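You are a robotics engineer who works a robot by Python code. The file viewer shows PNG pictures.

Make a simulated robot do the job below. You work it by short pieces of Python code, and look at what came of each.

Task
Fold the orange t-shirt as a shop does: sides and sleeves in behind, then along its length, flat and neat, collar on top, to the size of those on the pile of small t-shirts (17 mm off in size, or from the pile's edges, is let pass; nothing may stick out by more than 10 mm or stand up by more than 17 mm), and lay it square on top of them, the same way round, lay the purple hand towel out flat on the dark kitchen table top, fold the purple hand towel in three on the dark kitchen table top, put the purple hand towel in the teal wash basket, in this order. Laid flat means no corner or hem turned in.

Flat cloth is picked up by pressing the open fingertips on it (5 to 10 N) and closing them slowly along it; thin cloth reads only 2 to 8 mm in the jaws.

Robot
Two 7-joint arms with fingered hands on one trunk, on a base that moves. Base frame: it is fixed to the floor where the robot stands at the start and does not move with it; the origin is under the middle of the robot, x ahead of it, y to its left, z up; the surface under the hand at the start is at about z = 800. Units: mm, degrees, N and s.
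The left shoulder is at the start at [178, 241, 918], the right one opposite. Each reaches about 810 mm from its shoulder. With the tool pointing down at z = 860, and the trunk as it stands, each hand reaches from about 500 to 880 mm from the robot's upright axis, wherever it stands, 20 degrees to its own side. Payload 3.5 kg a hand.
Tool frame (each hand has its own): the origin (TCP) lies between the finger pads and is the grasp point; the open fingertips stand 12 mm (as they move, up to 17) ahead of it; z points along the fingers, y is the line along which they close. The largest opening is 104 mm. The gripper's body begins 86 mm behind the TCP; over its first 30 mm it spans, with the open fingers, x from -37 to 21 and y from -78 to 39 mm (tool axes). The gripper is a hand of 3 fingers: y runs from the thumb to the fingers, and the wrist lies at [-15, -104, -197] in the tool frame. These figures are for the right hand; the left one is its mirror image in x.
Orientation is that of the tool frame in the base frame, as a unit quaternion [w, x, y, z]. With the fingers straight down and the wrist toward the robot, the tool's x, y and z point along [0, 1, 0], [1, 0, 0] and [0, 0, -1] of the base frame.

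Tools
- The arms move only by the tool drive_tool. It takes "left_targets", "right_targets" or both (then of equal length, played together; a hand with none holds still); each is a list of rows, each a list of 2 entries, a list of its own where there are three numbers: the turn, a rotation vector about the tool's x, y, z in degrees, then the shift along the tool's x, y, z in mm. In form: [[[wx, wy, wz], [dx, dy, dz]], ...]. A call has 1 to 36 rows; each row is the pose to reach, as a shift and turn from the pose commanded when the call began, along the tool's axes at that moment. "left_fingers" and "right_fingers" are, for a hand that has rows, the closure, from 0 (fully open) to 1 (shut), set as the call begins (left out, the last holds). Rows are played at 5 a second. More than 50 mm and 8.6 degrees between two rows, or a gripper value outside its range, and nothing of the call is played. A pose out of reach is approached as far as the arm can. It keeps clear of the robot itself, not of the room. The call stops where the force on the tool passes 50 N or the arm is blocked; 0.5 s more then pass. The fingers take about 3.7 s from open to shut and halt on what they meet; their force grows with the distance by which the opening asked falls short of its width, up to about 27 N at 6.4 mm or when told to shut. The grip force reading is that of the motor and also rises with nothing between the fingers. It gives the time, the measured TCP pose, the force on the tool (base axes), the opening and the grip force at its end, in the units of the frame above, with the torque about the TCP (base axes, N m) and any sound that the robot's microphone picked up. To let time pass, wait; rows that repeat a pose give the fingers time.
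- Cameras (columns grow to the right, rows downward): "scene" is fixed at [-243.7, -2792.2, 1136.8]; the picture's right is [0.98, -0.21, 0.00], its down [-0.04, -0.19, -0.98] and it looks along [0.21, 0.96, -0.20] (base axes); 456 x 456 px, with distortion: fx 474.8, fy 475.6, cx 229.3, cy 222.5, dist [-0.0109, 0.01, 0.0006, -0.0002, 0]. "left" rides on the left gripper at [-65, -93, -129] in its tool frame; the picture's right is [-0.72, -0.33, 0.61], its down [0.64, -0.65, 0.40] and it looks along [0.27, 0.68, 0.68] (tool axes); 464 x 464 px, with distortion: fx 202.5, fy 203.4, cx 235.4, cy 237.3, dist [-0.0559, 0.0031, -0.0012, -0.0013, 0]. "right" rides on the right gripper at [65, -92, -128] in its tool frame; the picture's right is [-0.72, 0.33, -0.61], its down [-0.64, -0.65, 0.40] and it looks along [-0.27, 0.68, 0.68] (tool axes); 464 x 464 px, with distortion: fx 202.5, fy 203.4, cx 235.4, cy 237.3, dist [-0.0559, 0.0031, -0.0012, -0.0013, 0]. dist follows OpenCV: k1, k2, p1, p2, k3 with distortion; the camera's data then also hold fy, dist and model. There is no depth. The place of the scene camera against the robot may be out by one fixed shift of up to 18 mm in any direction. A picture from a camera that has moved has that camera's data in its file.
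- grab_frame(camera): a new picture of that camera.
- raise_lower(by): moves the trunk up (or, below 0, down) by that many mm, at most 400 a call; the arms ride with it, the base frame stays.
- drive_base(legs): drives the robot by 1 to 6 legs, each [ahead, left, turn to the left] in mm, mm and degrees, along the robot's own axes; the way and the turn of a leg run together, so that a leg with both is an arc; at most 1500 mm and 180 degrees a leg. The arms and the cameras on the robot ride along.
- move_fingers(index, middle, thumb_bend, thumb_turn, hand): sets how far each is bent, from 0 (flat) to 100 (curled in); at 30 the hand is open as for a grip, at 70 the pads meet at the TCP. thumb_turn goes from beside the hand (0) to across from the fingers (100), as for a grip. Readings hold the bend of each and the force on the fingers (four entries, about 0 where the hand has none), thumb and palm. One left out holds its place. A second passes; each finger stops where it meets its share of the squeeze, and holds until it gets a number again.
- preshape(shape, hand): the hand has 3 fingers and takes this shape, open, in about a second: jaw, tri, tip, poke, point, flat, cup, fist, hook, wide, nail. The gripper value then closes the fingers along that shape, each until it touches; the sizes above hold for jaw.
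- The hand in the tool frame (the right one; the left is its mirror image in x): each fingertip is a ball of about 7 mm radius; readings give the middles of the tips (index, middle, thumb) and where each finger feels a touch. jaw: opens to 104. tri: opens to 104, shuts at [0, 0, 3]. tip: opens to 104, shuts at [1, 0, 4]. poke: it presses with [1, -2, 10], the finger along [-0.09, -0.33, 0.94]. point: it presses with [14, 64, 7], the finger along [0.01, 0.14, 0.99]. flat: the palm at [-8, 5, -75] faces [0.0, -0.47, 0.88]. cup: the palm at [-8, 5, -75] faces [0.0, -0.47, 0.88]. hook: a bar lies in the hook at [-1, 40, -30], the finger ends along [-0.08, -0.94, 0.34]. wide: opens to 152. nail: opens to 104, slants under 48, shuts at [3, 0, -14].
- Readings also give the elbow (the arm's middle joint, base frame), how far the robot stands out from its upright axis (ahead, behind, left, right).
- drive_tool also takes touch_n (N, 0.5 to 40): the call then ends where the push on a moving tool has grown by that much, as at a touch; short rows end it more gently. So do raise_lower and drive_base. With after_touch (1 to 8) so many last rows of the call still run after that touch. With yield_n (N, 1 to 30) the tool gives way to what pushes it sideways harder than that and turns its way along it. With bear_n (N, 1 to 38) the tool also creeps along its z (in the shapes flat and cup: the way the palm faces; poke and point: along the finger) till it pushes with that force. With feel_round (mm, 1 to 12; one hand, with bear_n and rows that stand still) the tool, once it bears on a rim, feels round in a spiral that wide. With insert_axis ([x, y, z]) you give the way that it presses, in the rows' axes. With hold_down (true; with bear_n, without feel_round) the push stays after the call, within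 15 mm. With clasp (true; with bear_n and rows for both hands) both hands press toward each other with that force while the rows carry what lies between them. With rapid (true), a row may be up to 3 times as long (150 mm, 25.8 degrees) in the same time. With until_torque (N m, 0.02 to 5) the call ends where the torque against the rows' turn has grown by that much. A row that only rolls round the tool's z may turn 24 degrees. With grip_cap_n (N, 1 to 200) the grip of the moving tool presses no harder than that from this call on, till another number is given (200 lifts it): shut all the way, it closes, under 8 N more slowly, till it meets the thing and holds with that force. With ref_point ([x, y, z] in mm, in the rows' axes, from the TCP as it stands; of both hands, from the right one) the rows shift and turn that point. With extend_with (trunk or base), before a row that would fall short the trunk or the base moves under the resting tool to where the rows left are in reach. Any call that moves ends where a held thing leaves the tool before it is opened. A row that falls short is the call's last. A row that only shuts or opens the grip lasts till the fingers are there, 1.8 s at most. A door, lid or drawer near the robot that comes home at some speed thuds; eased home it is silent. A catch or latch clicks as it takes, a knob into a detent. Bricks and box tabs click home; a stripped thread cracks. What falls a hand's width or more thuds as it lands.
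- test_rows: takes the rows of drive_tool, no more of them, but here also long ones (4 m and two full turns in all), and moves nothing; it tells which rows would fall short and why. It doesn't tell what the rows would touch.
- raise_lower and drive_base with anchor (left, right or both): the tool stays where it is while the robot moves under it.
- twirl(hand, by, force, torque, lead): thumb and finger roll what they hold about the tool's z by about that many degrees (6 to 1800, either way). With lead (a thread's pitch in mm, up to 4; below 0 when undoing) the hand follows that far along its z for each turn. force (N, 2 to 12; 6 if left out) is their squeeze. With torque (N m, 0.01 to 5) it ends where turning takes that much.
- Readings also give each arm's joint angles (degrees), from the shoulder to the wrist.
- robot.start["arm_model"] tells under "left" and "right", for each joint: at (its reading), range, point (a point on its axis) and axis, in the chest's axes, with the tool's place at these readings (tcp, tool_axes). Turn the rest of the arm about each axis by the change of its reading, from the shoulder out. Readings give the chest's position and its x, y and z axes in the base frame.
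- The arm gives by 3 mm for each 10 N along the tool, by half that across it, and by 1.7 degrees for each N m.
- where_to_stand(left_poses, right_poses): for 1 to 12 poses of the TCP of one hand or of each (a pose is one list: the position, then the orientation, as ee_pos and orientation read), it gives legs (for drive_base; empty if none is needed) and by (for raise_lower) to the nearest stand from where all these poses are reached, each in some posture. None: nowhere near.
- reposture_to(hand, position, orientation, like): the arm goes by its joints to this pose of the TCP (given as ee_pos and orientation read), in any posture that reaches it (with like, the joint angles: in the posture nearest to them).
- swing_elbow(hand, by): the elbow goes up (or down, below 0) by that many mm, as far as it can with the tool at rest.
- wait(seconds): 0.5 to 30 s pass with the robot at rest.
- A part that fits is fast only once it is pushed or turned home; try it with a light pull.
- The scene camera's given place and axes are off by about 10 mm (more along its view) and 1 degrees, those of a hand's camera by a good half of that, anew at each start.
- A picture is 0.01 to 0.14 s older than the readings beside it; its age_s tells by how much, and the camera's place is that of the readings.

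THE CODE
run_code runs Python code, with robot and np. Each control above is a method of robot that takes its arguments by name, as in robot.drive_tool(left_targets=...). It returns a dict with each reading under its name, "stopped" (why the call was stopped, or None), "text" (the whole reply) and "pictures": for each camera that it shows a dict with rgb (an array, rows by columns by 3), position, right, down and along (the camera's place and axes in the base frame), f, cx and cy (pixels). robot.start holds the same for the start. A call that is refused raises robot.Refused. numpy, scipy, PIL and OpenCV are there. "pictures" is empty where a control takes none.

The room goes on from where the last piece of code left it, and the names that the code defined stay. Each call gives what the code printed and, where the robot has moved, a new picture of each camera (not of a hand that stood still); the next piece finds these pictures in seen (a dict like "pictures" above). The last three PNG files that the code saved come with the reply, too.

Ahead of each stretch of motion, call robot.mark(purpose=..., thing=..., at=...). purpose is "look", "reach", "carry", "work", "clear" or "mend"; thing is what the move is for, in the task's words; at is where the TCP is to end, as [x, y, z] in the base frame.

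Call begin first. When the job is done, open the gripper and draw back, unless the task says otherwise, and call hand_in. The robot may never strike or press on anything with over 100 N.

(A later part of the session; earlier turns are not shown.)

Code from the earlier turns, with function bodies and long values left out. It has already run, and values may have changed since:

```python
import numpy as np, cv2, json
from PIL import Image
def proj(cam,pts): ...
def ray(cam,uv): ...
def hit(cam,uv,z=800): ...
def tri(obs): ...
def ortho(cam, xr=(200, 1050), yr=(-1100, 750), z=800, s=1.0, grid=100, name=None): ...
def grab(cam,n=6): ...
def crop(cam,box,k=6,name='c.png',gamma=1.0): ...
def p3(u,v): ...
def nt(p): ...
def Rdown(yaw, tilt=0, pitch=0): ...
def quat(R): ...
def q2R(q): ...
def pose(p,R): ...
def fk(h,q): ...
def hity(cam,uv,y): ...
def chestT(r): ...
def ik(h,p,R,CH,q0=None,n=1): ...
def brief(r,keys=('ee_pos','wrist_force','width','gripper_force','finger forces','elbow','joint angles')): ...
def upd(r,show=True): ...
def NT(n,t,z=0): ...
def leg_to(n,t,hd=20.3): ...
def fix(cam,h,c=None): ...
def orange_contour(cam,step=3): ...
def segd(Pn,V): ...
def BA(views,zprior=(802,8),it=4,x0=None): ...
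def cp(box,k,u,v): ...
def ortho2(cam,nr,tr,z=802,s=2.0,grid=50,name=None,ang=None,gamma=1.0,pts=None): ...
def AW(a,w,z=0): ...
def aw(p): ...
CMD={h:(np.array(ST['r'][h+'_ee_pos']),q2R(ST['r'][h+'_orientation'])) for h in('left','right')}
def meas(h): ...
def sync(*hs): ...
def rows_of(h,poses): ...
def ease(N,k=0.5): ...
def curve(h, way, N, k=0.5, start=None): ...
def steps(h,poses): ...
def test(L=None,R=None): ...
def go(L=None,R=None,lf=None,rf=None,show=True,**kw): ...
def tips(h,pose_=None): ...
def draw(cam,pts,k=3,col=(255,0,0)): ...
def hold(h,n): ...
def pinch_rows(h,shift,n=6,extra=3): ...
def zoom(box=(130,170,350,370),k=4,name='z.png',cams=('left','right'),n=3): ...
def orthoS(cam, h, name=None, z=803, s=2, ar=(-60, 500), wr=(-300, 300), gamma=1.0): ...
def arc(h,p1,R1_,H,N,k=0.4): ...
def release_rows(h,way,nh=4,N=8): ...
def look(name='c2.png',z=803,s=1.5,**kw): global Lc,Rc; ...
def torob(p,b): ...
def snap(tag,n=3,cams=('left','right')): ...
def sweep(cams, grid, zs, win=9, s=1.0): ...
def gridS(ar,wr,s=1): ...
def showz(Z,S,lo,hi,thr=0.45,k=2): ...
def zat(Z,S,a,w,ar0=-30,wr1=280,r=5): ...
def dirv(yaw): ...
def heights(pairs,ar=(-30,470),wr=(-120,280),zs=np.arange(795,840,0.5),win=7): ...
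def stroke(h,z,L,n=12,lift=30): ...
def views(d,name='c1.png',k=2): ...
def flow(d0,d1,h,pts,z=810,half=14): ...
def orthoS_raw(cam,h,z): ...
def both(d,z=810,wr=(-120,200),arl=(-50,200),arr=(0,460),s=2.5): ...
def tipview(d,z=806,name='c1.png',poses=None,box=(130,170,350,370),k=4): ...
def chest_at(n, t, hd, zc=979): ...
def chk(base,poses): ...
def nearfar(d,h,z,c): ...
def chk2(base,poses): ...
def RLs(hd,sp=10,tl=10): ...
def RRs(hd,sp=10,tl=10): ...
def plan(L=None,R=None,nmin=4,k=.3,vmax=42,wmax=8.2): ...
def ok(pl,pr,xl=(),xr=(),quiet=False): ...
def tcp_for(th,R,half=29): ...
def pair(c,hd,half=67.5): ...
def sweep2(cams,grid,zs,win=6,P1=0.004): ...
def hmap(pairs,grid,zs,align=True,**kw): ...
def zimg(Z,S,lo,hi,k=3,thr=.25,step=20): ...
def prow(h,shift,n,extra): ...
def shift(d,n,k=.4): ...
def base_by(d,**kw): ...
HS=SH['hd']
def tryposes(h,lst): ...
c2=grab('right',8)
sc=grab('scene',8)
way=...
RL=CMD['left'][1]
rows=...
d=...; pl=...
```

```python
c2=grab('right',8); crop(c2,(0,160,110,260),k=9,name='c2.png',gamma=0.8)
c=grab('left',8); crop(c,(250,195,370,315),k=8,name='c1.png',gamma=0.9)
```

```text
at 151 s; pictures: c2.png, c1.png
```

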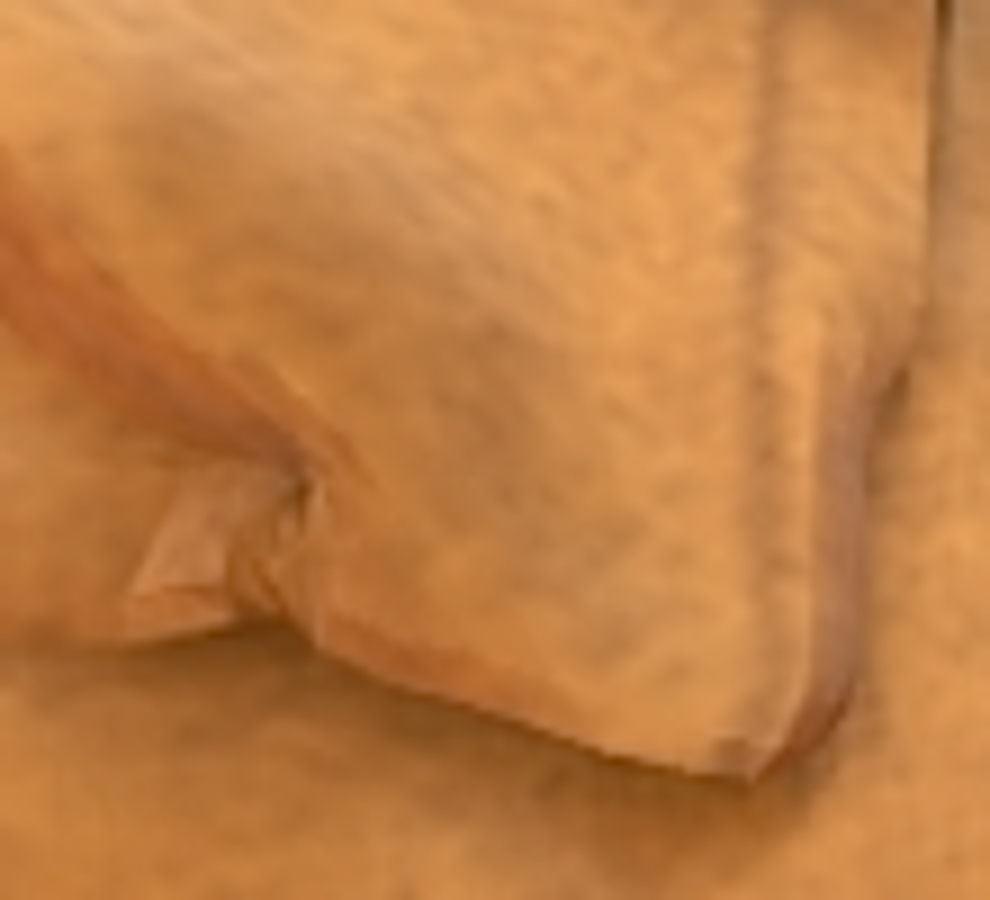

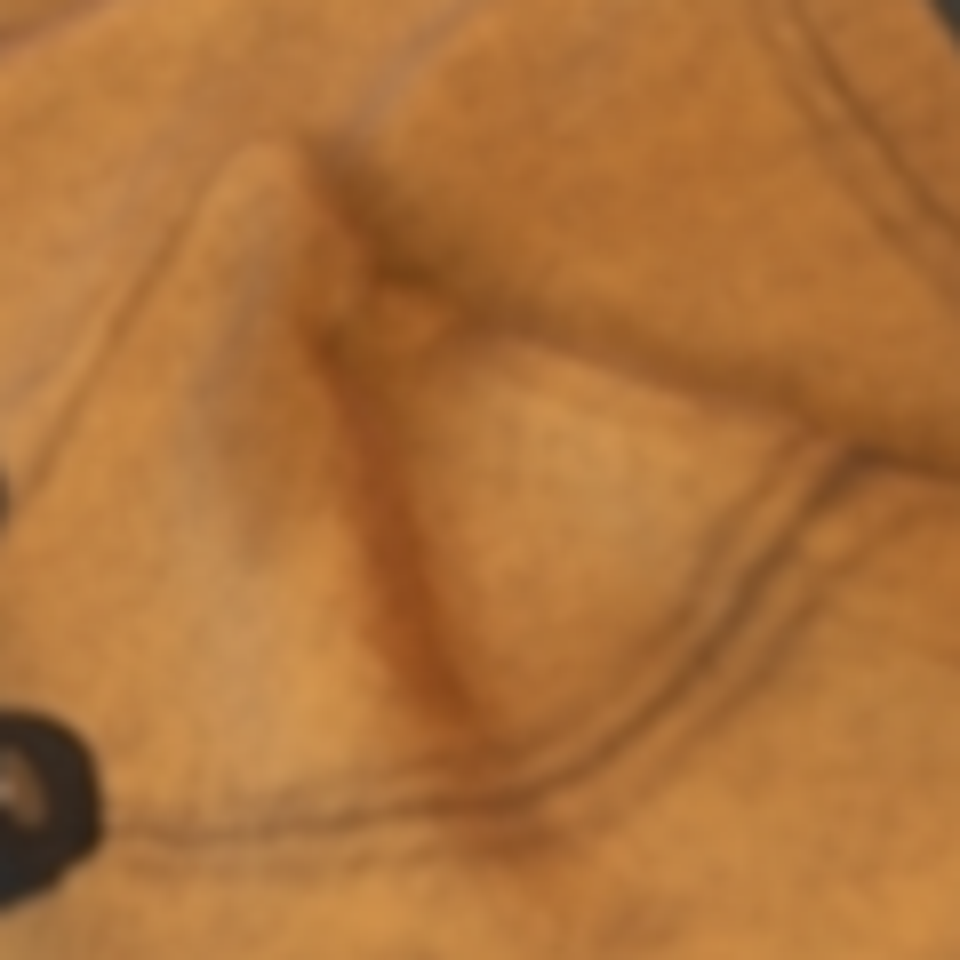

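```python
print(nt(AW(0,0)),nt(AW(420,0)),nt(AW(0,-50)),nt(AW(0,50)))
wayR=[(AW(325,150,895),Rdown(HS+62)),(AW(330,100,922),Rdown(HS+32)),(AW(335,40,908),Rdown(HS+0)),(AW(339,-5,868),Rdown(HS-22)),(AW(337,-21,840),Rdown(HS-30)),(AW(328,-34,831),Rdown(HS-33))]
wayL=[(AW(230,-50,895),Rdown(HS+5)),(AW(90,-60,900),Rdown(HS-5))]
for N in range(16,30):
    pr=curve('right',wayR,N,k=.3); pl=curve('left',wayL,N-6,k=.3); pl=pl+[pl[-1]]*6
    if steps('right',pr)[1]<8.2 and steps('left',pl)[0]<42: break
print(N,steps('right',pr),steps('left',pl)); ok(pl,pr)
```

```text
[697.3  48.7   0. ] [ 678.7 -370.9    0. ] [647.3  50.9   0. ] [747.2  46.5   0. ]
18 (np.float64(17.53968635997694), np.float64(8.156223963246534)) (np.float64(20.64855959143038), np.float64(1.4670701435447602))
every row is in reach
at 151 s; pictures: scene
```

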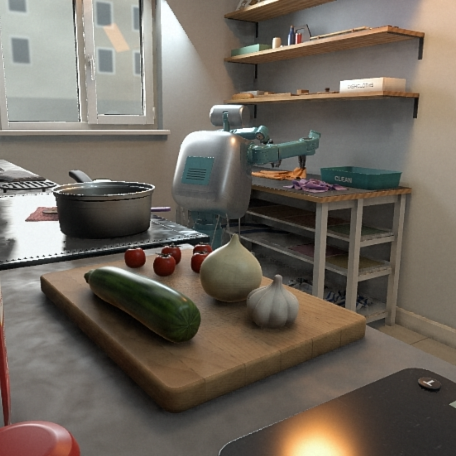

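```python
wayR=[(AW(325,150,900),Rdown(HS+62)),(AW(330,100,930),Rdown(HS+32)),(AW(335,40,916),Rdown(HS+0)),(AW(339,-7,872),Rdown(HS-22)),(AW(337,-22,843),Rdown(HS-30)),(AW(328,-33,834),Rdown(HS-33))]
N=19
pr=curve('right',wayR,N,k=.3); pl=curve('left',wayL,N-7,k=.3); pl=pl+[pl[-1]]*7
robot.mark(purpose='work',thing='far sleeve of the orange t-shirt',at=AW(328,-33,834).tolist())
go(L=pl,R=pr); sync('right')
d=snap('far refolded',n=4); views(d)
both(d,z=812,wr=(-140,160),arl=(-20,400),arr=(100,460),s=2.4)
```

```text
stopped: None t 155.2 base [219.3, -314.5, 43.0] chest [316.3, -223.8, 979.7]
  left ee_pos [608.3, 184.3, 898.9] | wrist_force [-0.6, 0.8, 0.5] | width 20.4 | gripper_force 0.0 | finger forces [0.0, 0.0, 0.1, 0.1, 0.0, 0.0] | elbow [243.0, 253.0, 1022.0] | joint angles [121.8, 36.6, -79.8, 99.8, 80.2, -73.3, 35.2]
  right ee_pos [706.0, -35.0, 834.4] | wrist_force [0.6, -0.3, 0.0] | width 0.0 | gripper_force 27.3 | finger forces [0.0, 0.1, 0.0, 0.0, 0.1, 0.1] | elbow [731.0, -257.0, 1111.0] | joint angles [142.1, 18.0, -112.1, 109.0, 91.2, -99.9, 141.4]
at 155 s; pictures: scene, right, left, c1.png, c2.png
```

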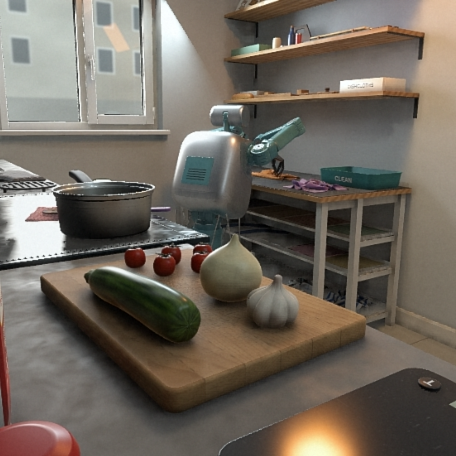

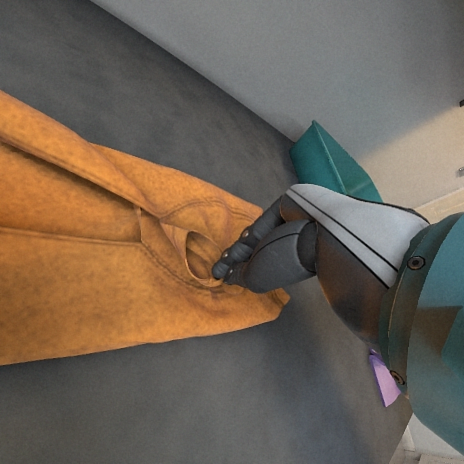

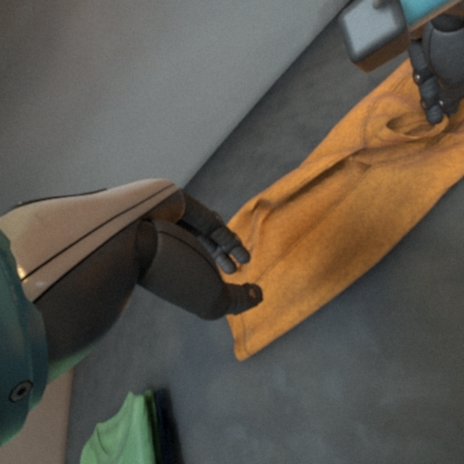

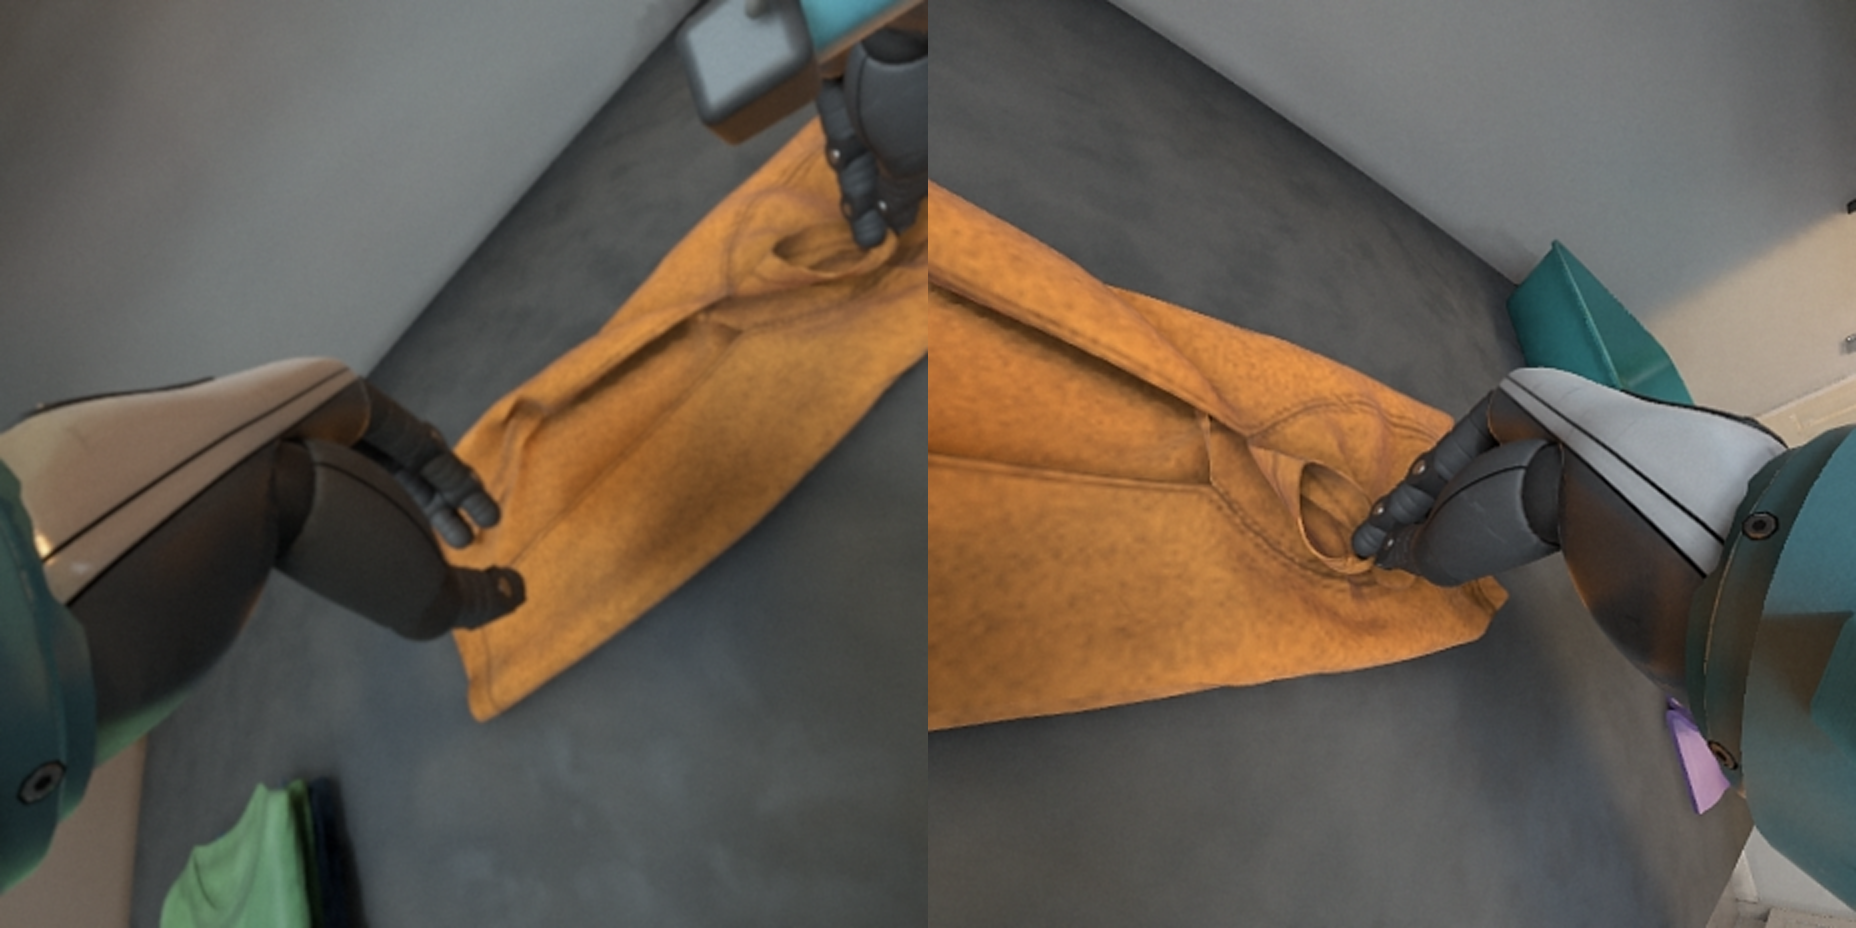

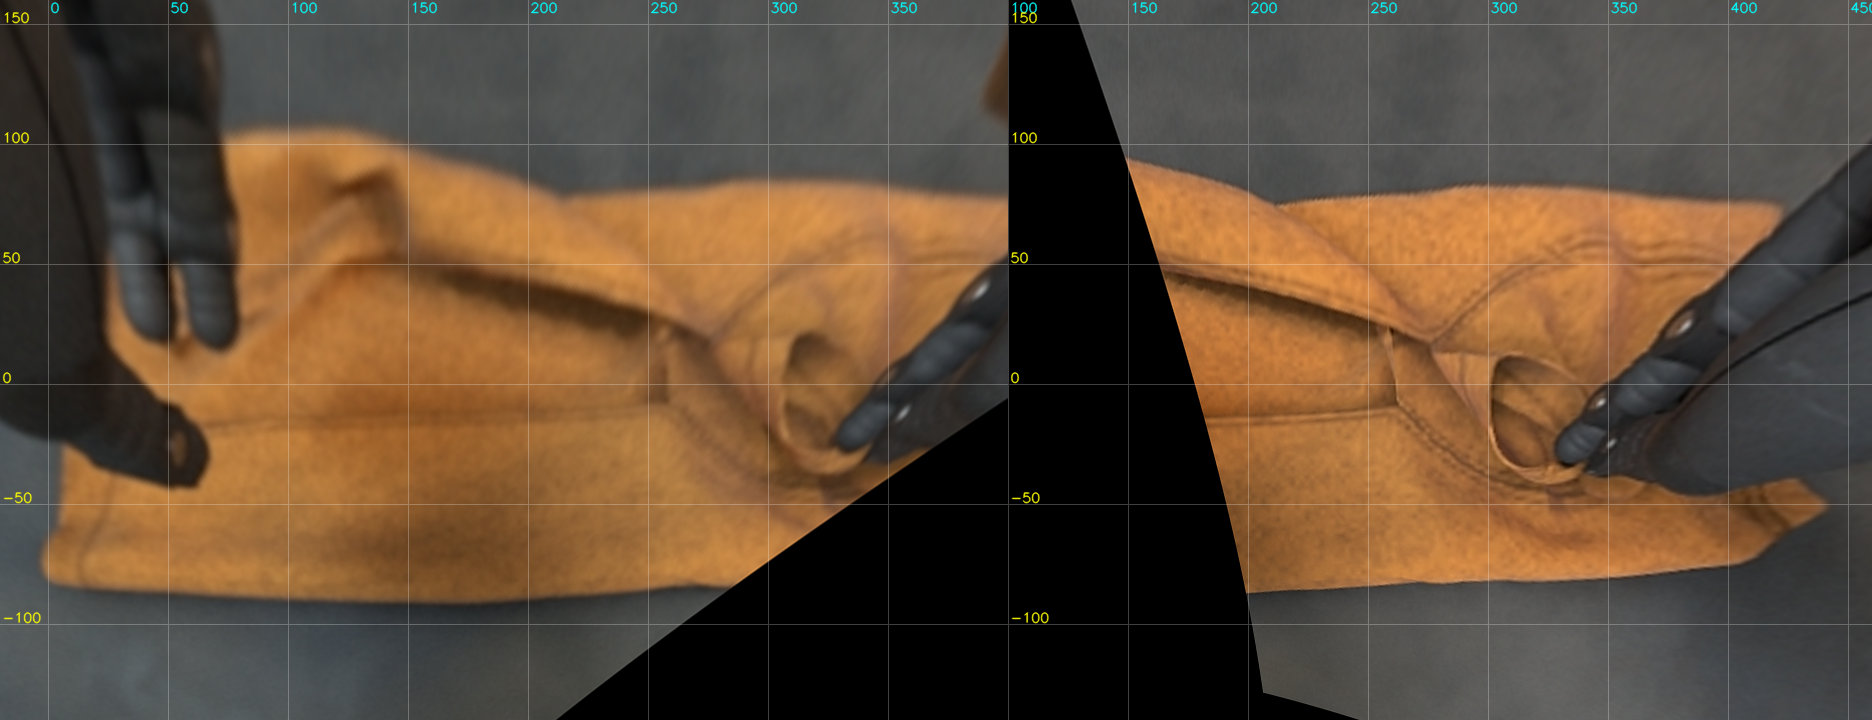

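```python
G=gridS((-20,440),(-110,130))
Z,S=hmap([(d,'left'),(d,'right')],G,np.arange(796,860,1.0))
Image.fromarray(zimg(Z,S,796,850,k=4,step=12)).save('c1.png')
c=grab('left',8); crop(c,(190,80,464,330),k=5,name='c2.png',gamma=0.9)
c2=grab('right',8); crop(c2,(110,170,300,330),k=7,name='c3.png',gamma=0.85)
```

```text
shift 3;
at 155 s; pictures: c1.png, c2.png, c3.png
```

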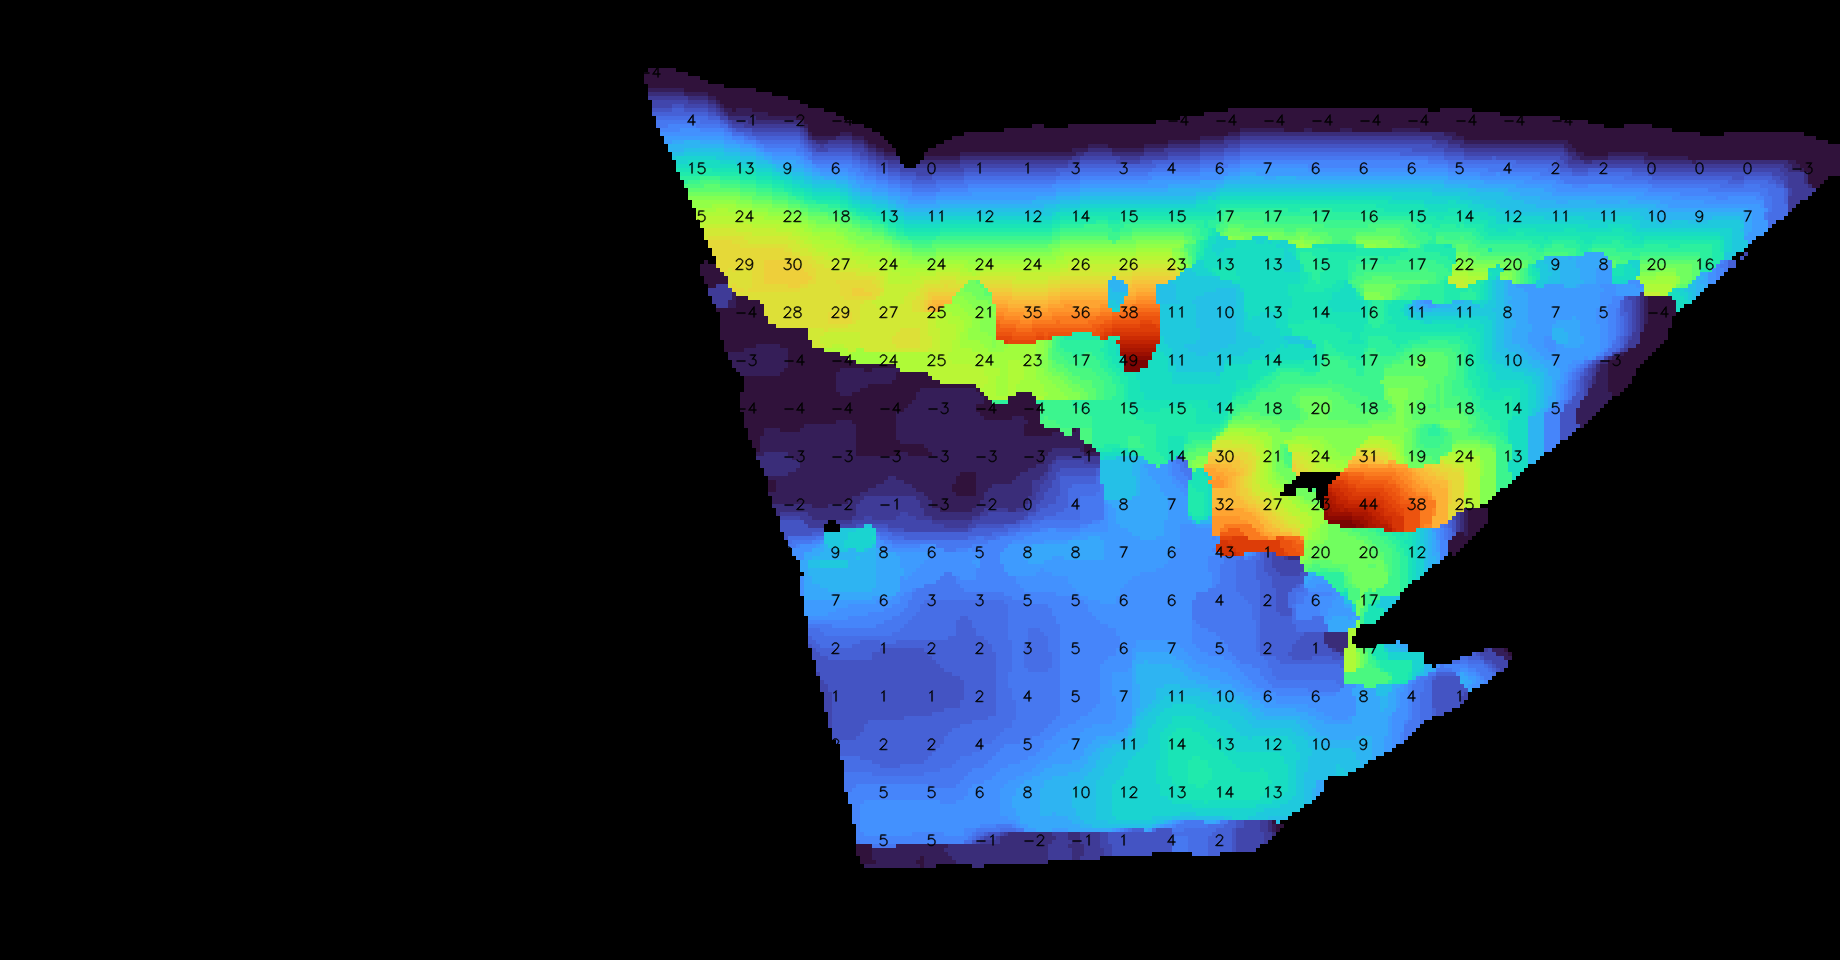

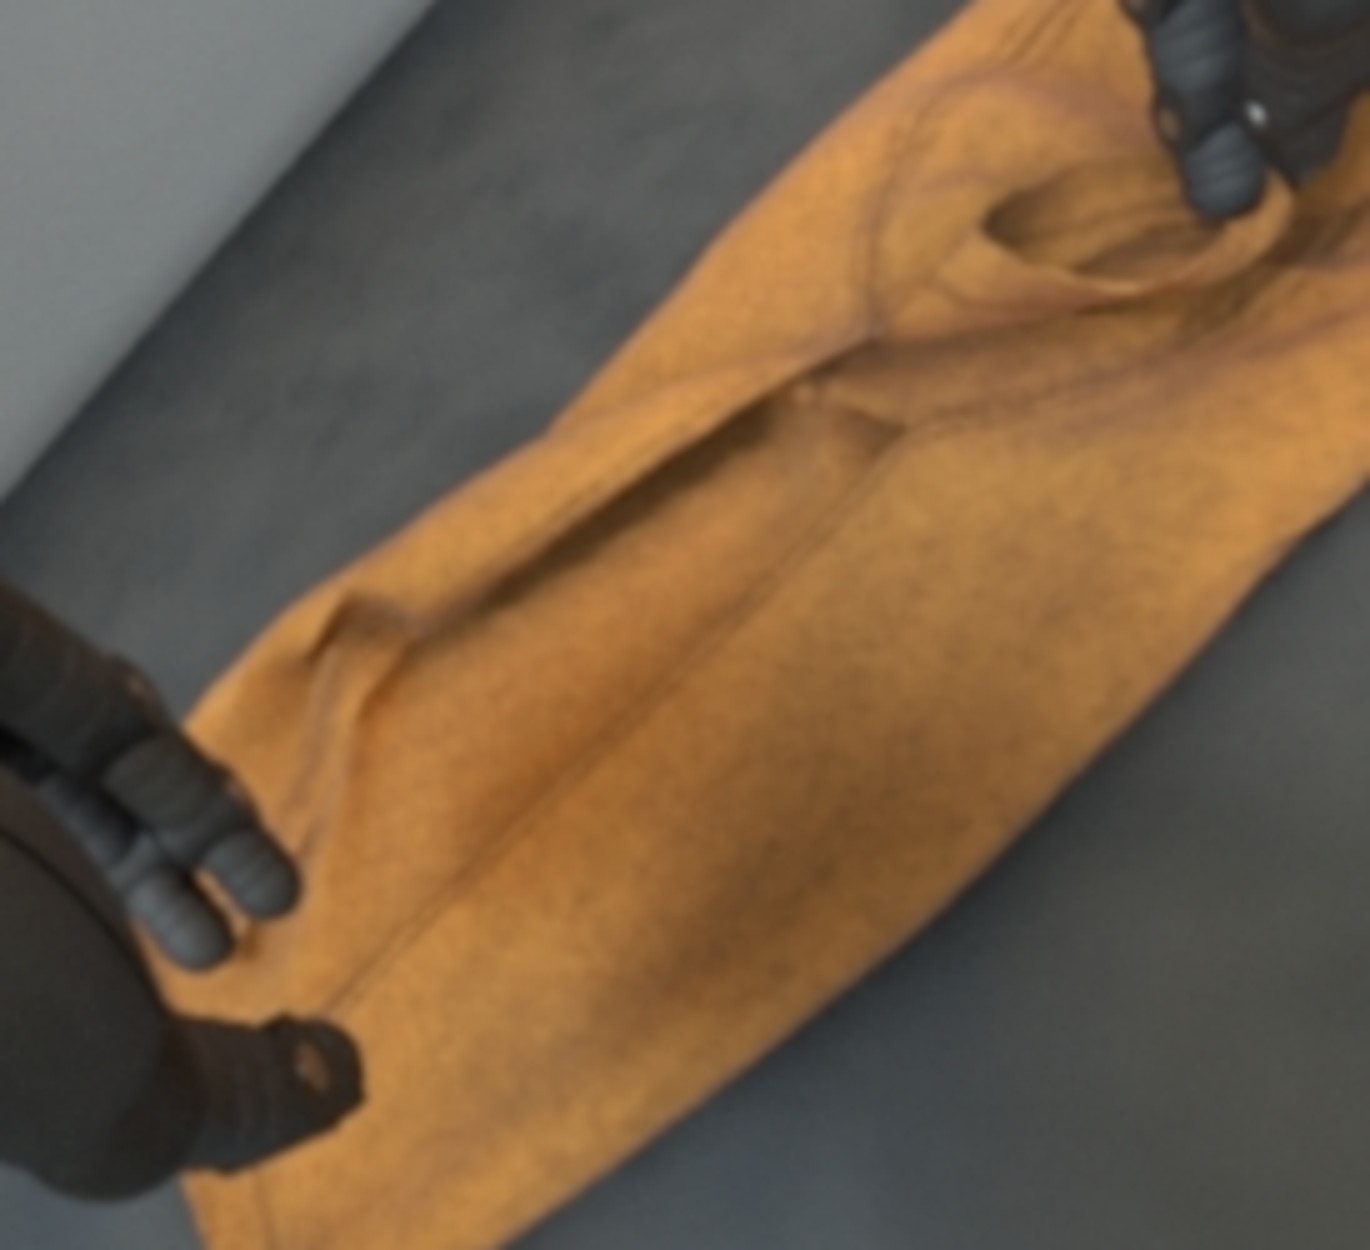

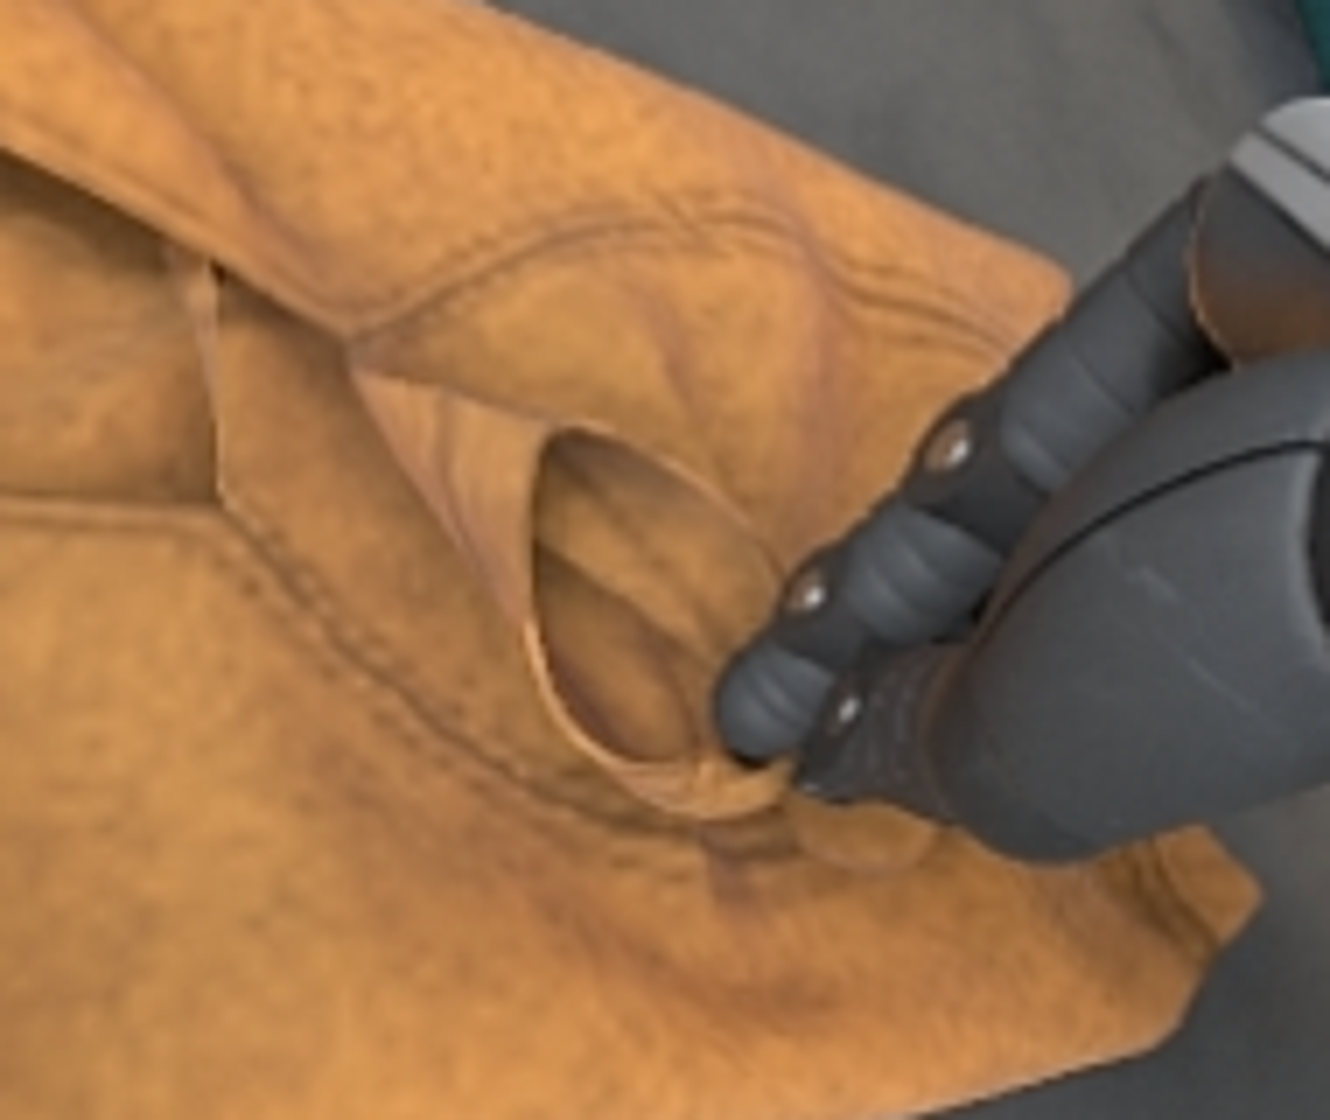

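```python
robot.mark(purpose='reach',thing='far flap hem corner of the orange t-shirt',at=AW(35,10,865).tolist())
pl,_=plan(L=[(AW(30,8,868),Rdown(HS-5))],nmin=5)
if ok(pl,None,quiet=True): go(L=pl)
dp=d; d=snap('hem flap hover',n=5)
G=gridS((-20,220),(-110,130))
Z,S=hmap([(d,'left'),(dp,'left')],G,np.arange(796,850,1.0))
im=zimg(Z,S,796,840,k=4,step=12)
o=orthoS(d['left'],'left',s=4,z=808,ar=(-20,220),wr=(-110,130))
Image.fromarray(np.hstack([im,o])).save('c2.png')
crop(d['left'],(170,150,420,400),k=5,name='c1.png',gamma=0.9)
```

```text
stopped: None t 156.6 base [219.3, -314.5, 43.0] chest [315.7, -224.2, 980.7]
  left ee_pos [655.1, 261.1, 866.3] | wrist_force [0.2, 0.4, 0.1] | width 20.4 | gripper_force 0.1 | finger forces [0.0, 0.0, 0.0, 0.1, 0.1, 0.1] | elbow [276.0, 244.0, 1003.0] | joint angles [117.1, 30.3, -81.0, 76.7, 81.6, -66.6, 17.3]
  right ee_pos [706.2, -34.9, 834.7] | wrist_force [0.3, -0.3, -0.2] | width 0.0 | gripper_force 27.2 | finger forces [0.0, 0.0, 0.0, 0.0, 0.0, 0.1] | elbow [730.0, -257.0, 1112.0] | joint angles [141.9, 17.9, -112.2, 108.7, 91.3, -99.9, 141.6]
shift -1;
at 157 s; pictures: scene, left, c2.png, c1.png
```

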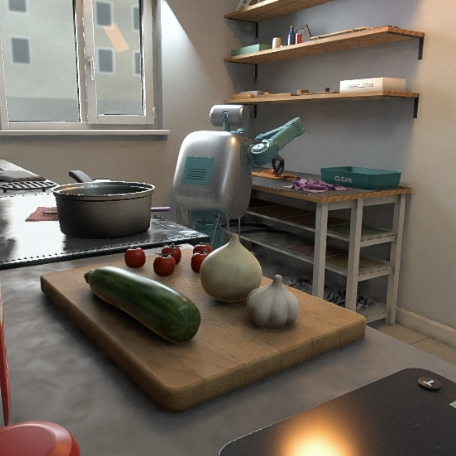

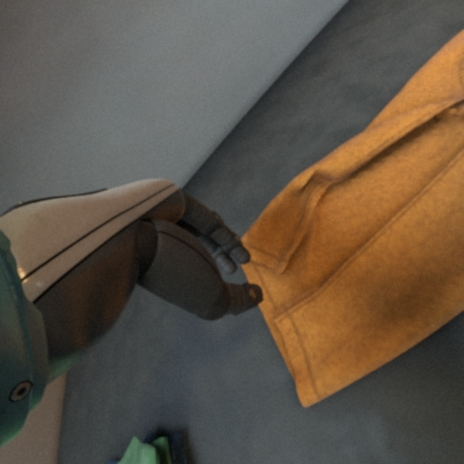

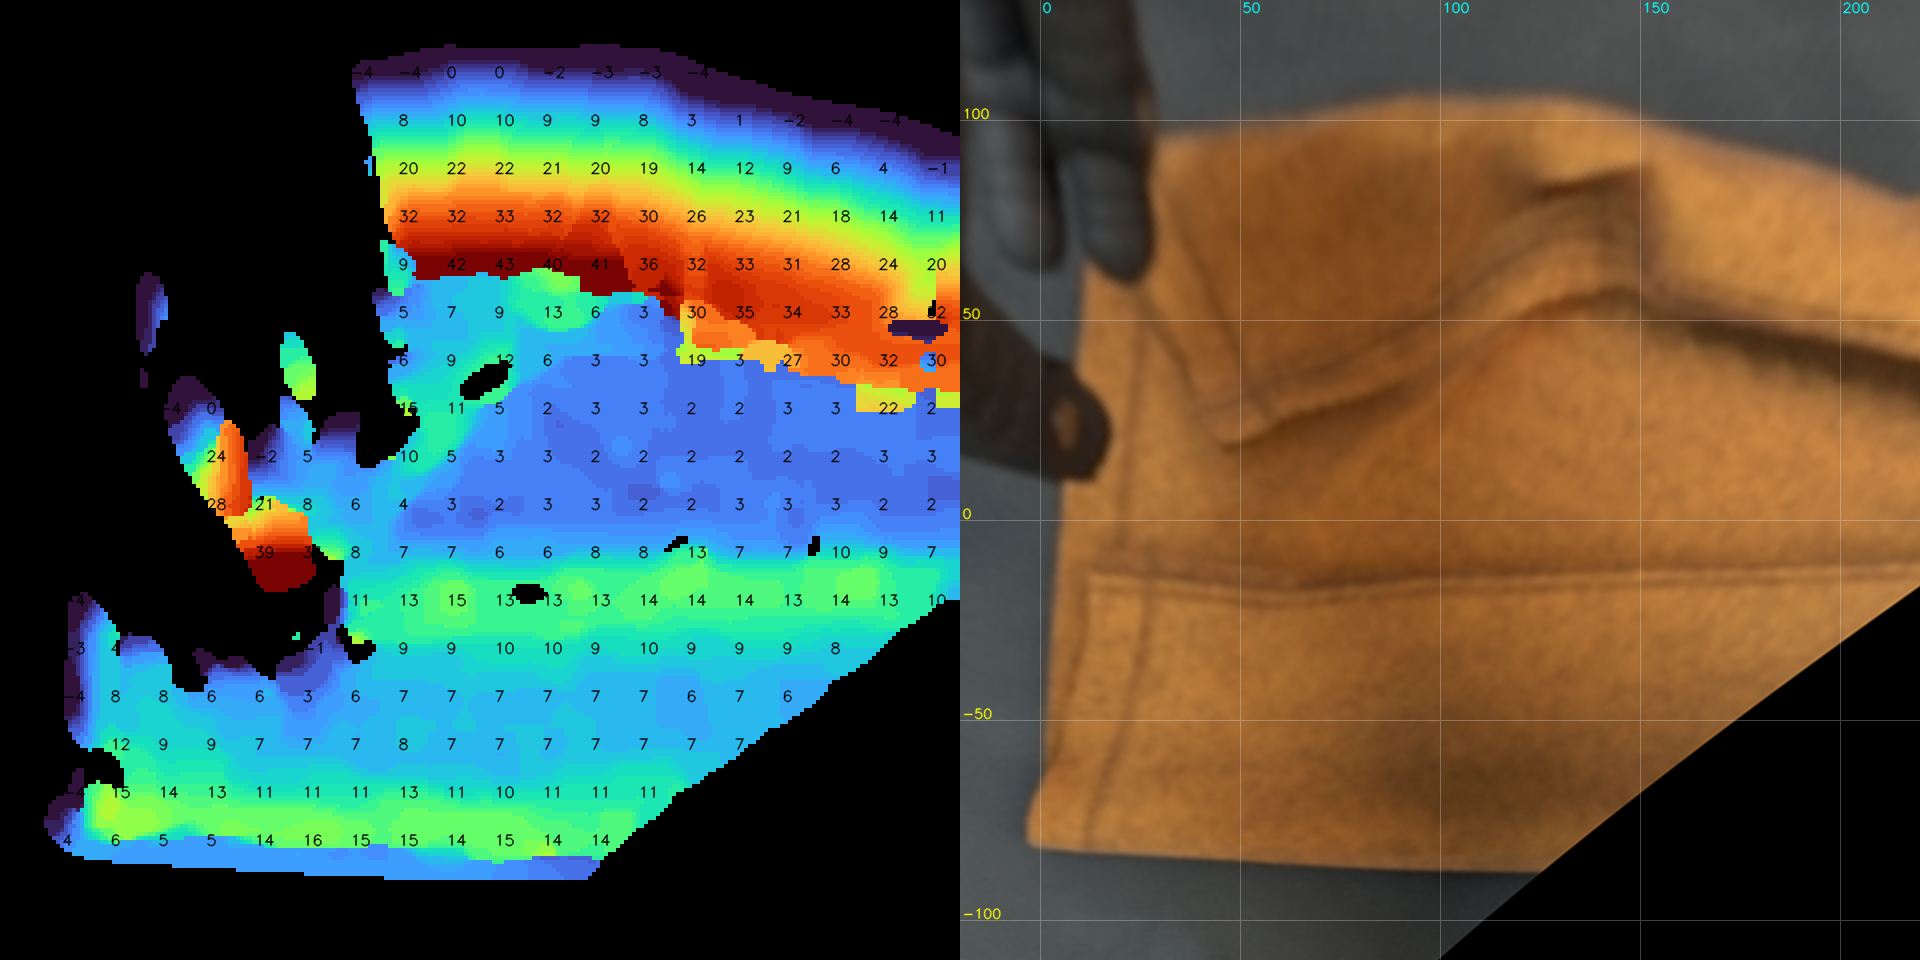

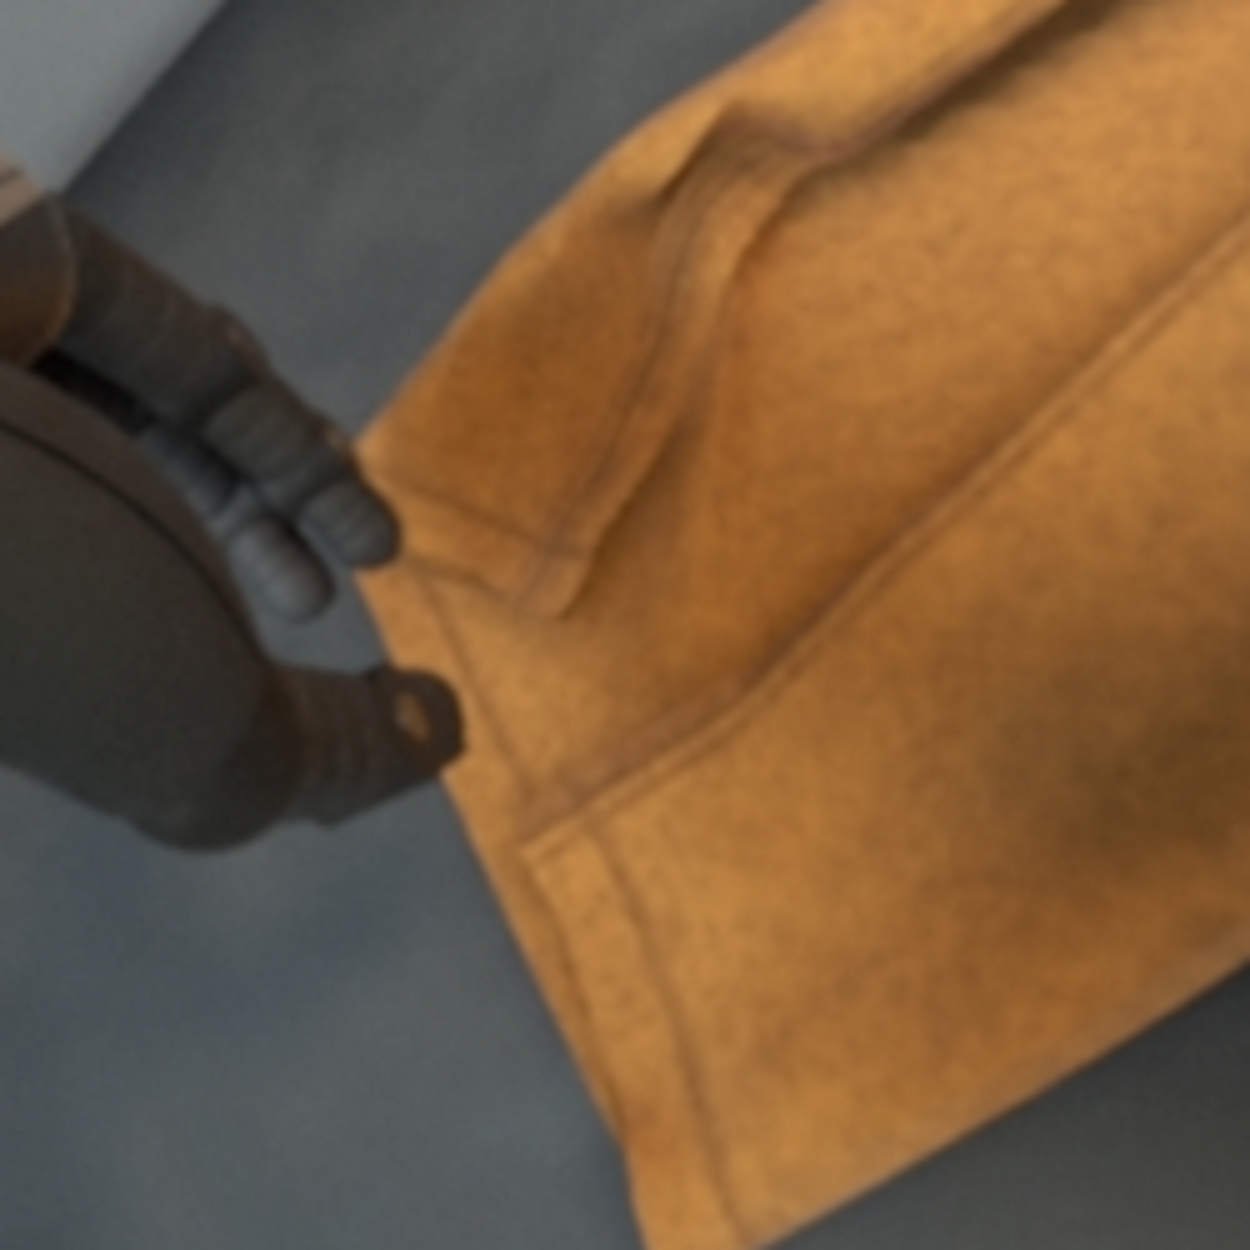

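```python
robot.mark(purpose='mend',thing='far flap hem corner of the orange t-shirt',at=AW(54.5,33,817).tolist())
RL=Rdown(HS+20)
pl,_=plan(L=[(AW(52,30,842),Rdown(HS+16)),(AW(54.5,33,828),RL),(AW(54.5,33,817.5),RL)],nmin=7)
tryposes('left',[('top',AW(22,85,865),Rdown(HS)),('top2',AW(22,85,865),Rdown(HS,pitch=-15))])
tryposes('right',[('top',AW(322,98,920),Rdown(HS-10)),('end',AW(324,-6,834),Rdown(HS-30,pitch=-20))])
if ok(pl,None,quiet=True):
    r=go(L=pl,lf=0.85); print(aw(meas('left')[0]),aw(tips('left')))
d=snap('hem flap down',cams=('left',)); crop(d['left'],(170,190,330,350),k=6,name='c1.png')
```

```text
top OK
top2 OK
top OK
end OK
stopped: None t 158.5 base [219.3, -314.5, 43.0] chest [315.7, -224.3, 980.8]
  left ee_pos [686.4, 245.2, 817.1] | wrist_force [-0.4, 0.2, 0.2] | width 15.2 | gripper_force 0.0 | finger forces [0.0, 0.0, 0.1, 0.0, 0.1, 0.0] | elbow [317.0, 225.0, 996.0] | joint angles [116.2, 22.0, -89.0, 77.3, 64.2, -70.0, 54.0]
  right ee_pos [706.2, -35.0, 834.8] | wrist_force [0.4, 0.2, -0.6] | width 0.0 | gripper_force 26.8 | finger forces [0.0, 0.1, 0.1, 0.0, 0.0, 0.0] | elbow [730.0, -257.0, 1112.0] | joint angles [141.9, 17.9, -112.2, 108.7, 91.3, -99.9, 141.6]
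[ 55.5  34.  817.1] [[ 56.3  50.6 813.3]
 [ 40.4  44.6 813.3]
 [ 60.5  19.  814.3]]
at 159 s; pictures: scene, left, c1.png
```

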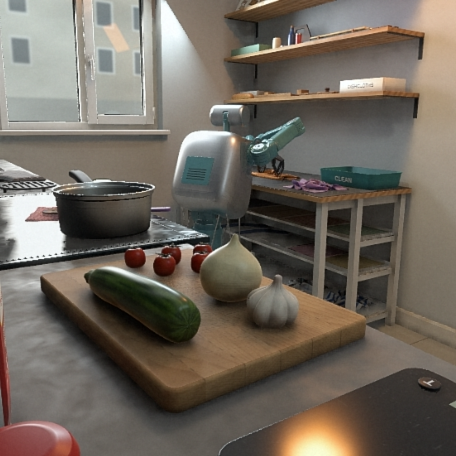

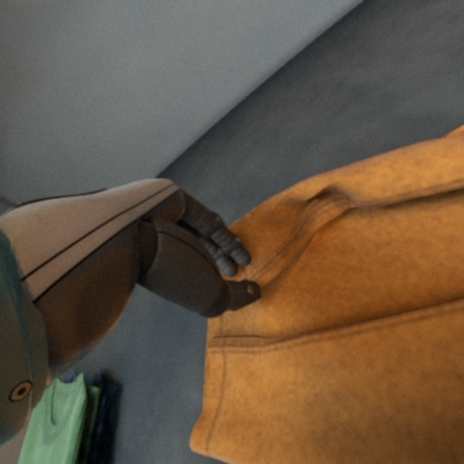

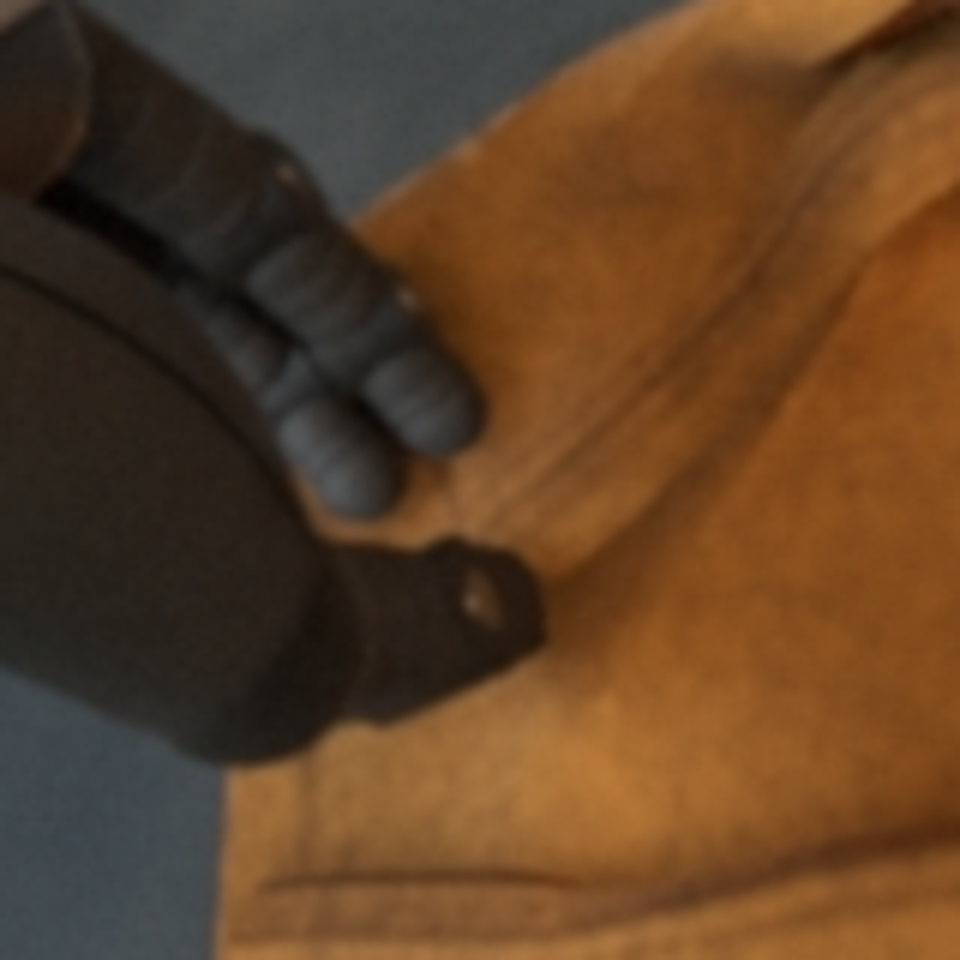

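```python
r=go(L=prow('left',5,3,2),lf=1,show=False); print(r['left_width'],r['left_gripper_force'])
robot.mark(purpose='mend',thing='far flap of the orange t-shirt',at=AW(322,112,911).tolist())
wayL=[(AW(48,46,835),Rdown(HS+16)),(AW(34,66,854),Rdown(HS+8)),(AW(24,92,862),Rdown(HS+2,pitch=-5))]
wayR=[(AW(326,-10,865),Rdown(HS-28)),(AW(324,45,903),Rdown(HS-18,pitch=-5)),(AW(322,112,911),Rdown(HS-10,pitch=-8))]
pl,pr=plan(L=wayL,R=wayR,nmin=10)
if ok(pl,pr,quiet=True): go(L=pl,R=pr)
d=snap('far flap up',n=4); views(d)
```

```text
0.0 27.3
stopped: None t 162.7 base [219.3, -314.5, 43.0] chest [316.1, -224.0, 980.0]
  left ee_pos [733.9, 292.1, 860.4] | wrist_force [0.0, -0.7, 0.2] | width 0.0 | gripper_force 27.6 | finger forces [0.1, 0.0, 0.1, 0.0, 0.0, 0.1] | elbow [345.0, 206.0, 997.0] | joint angles [115.7, 15.4, -80.1, 51.7, 76.9, -59.7, 14.1]
  right ee_pos [843.1, 14.4, 911.2] | wrist_force [-0.2, 0.5, -0.2] | width 0.0 | gripper_force 26.6 | finger forces [0.0, 0.0, 0.0, 0.1, 0.0, 0.0] | elbow [745.0, -294.0, 1116.0] | joint angles [144.4, 25.2, -113.2, 91.0, 74.7, -87.2, 97.8]
at 163 s; pictures: scene, right, left, c1.png
```

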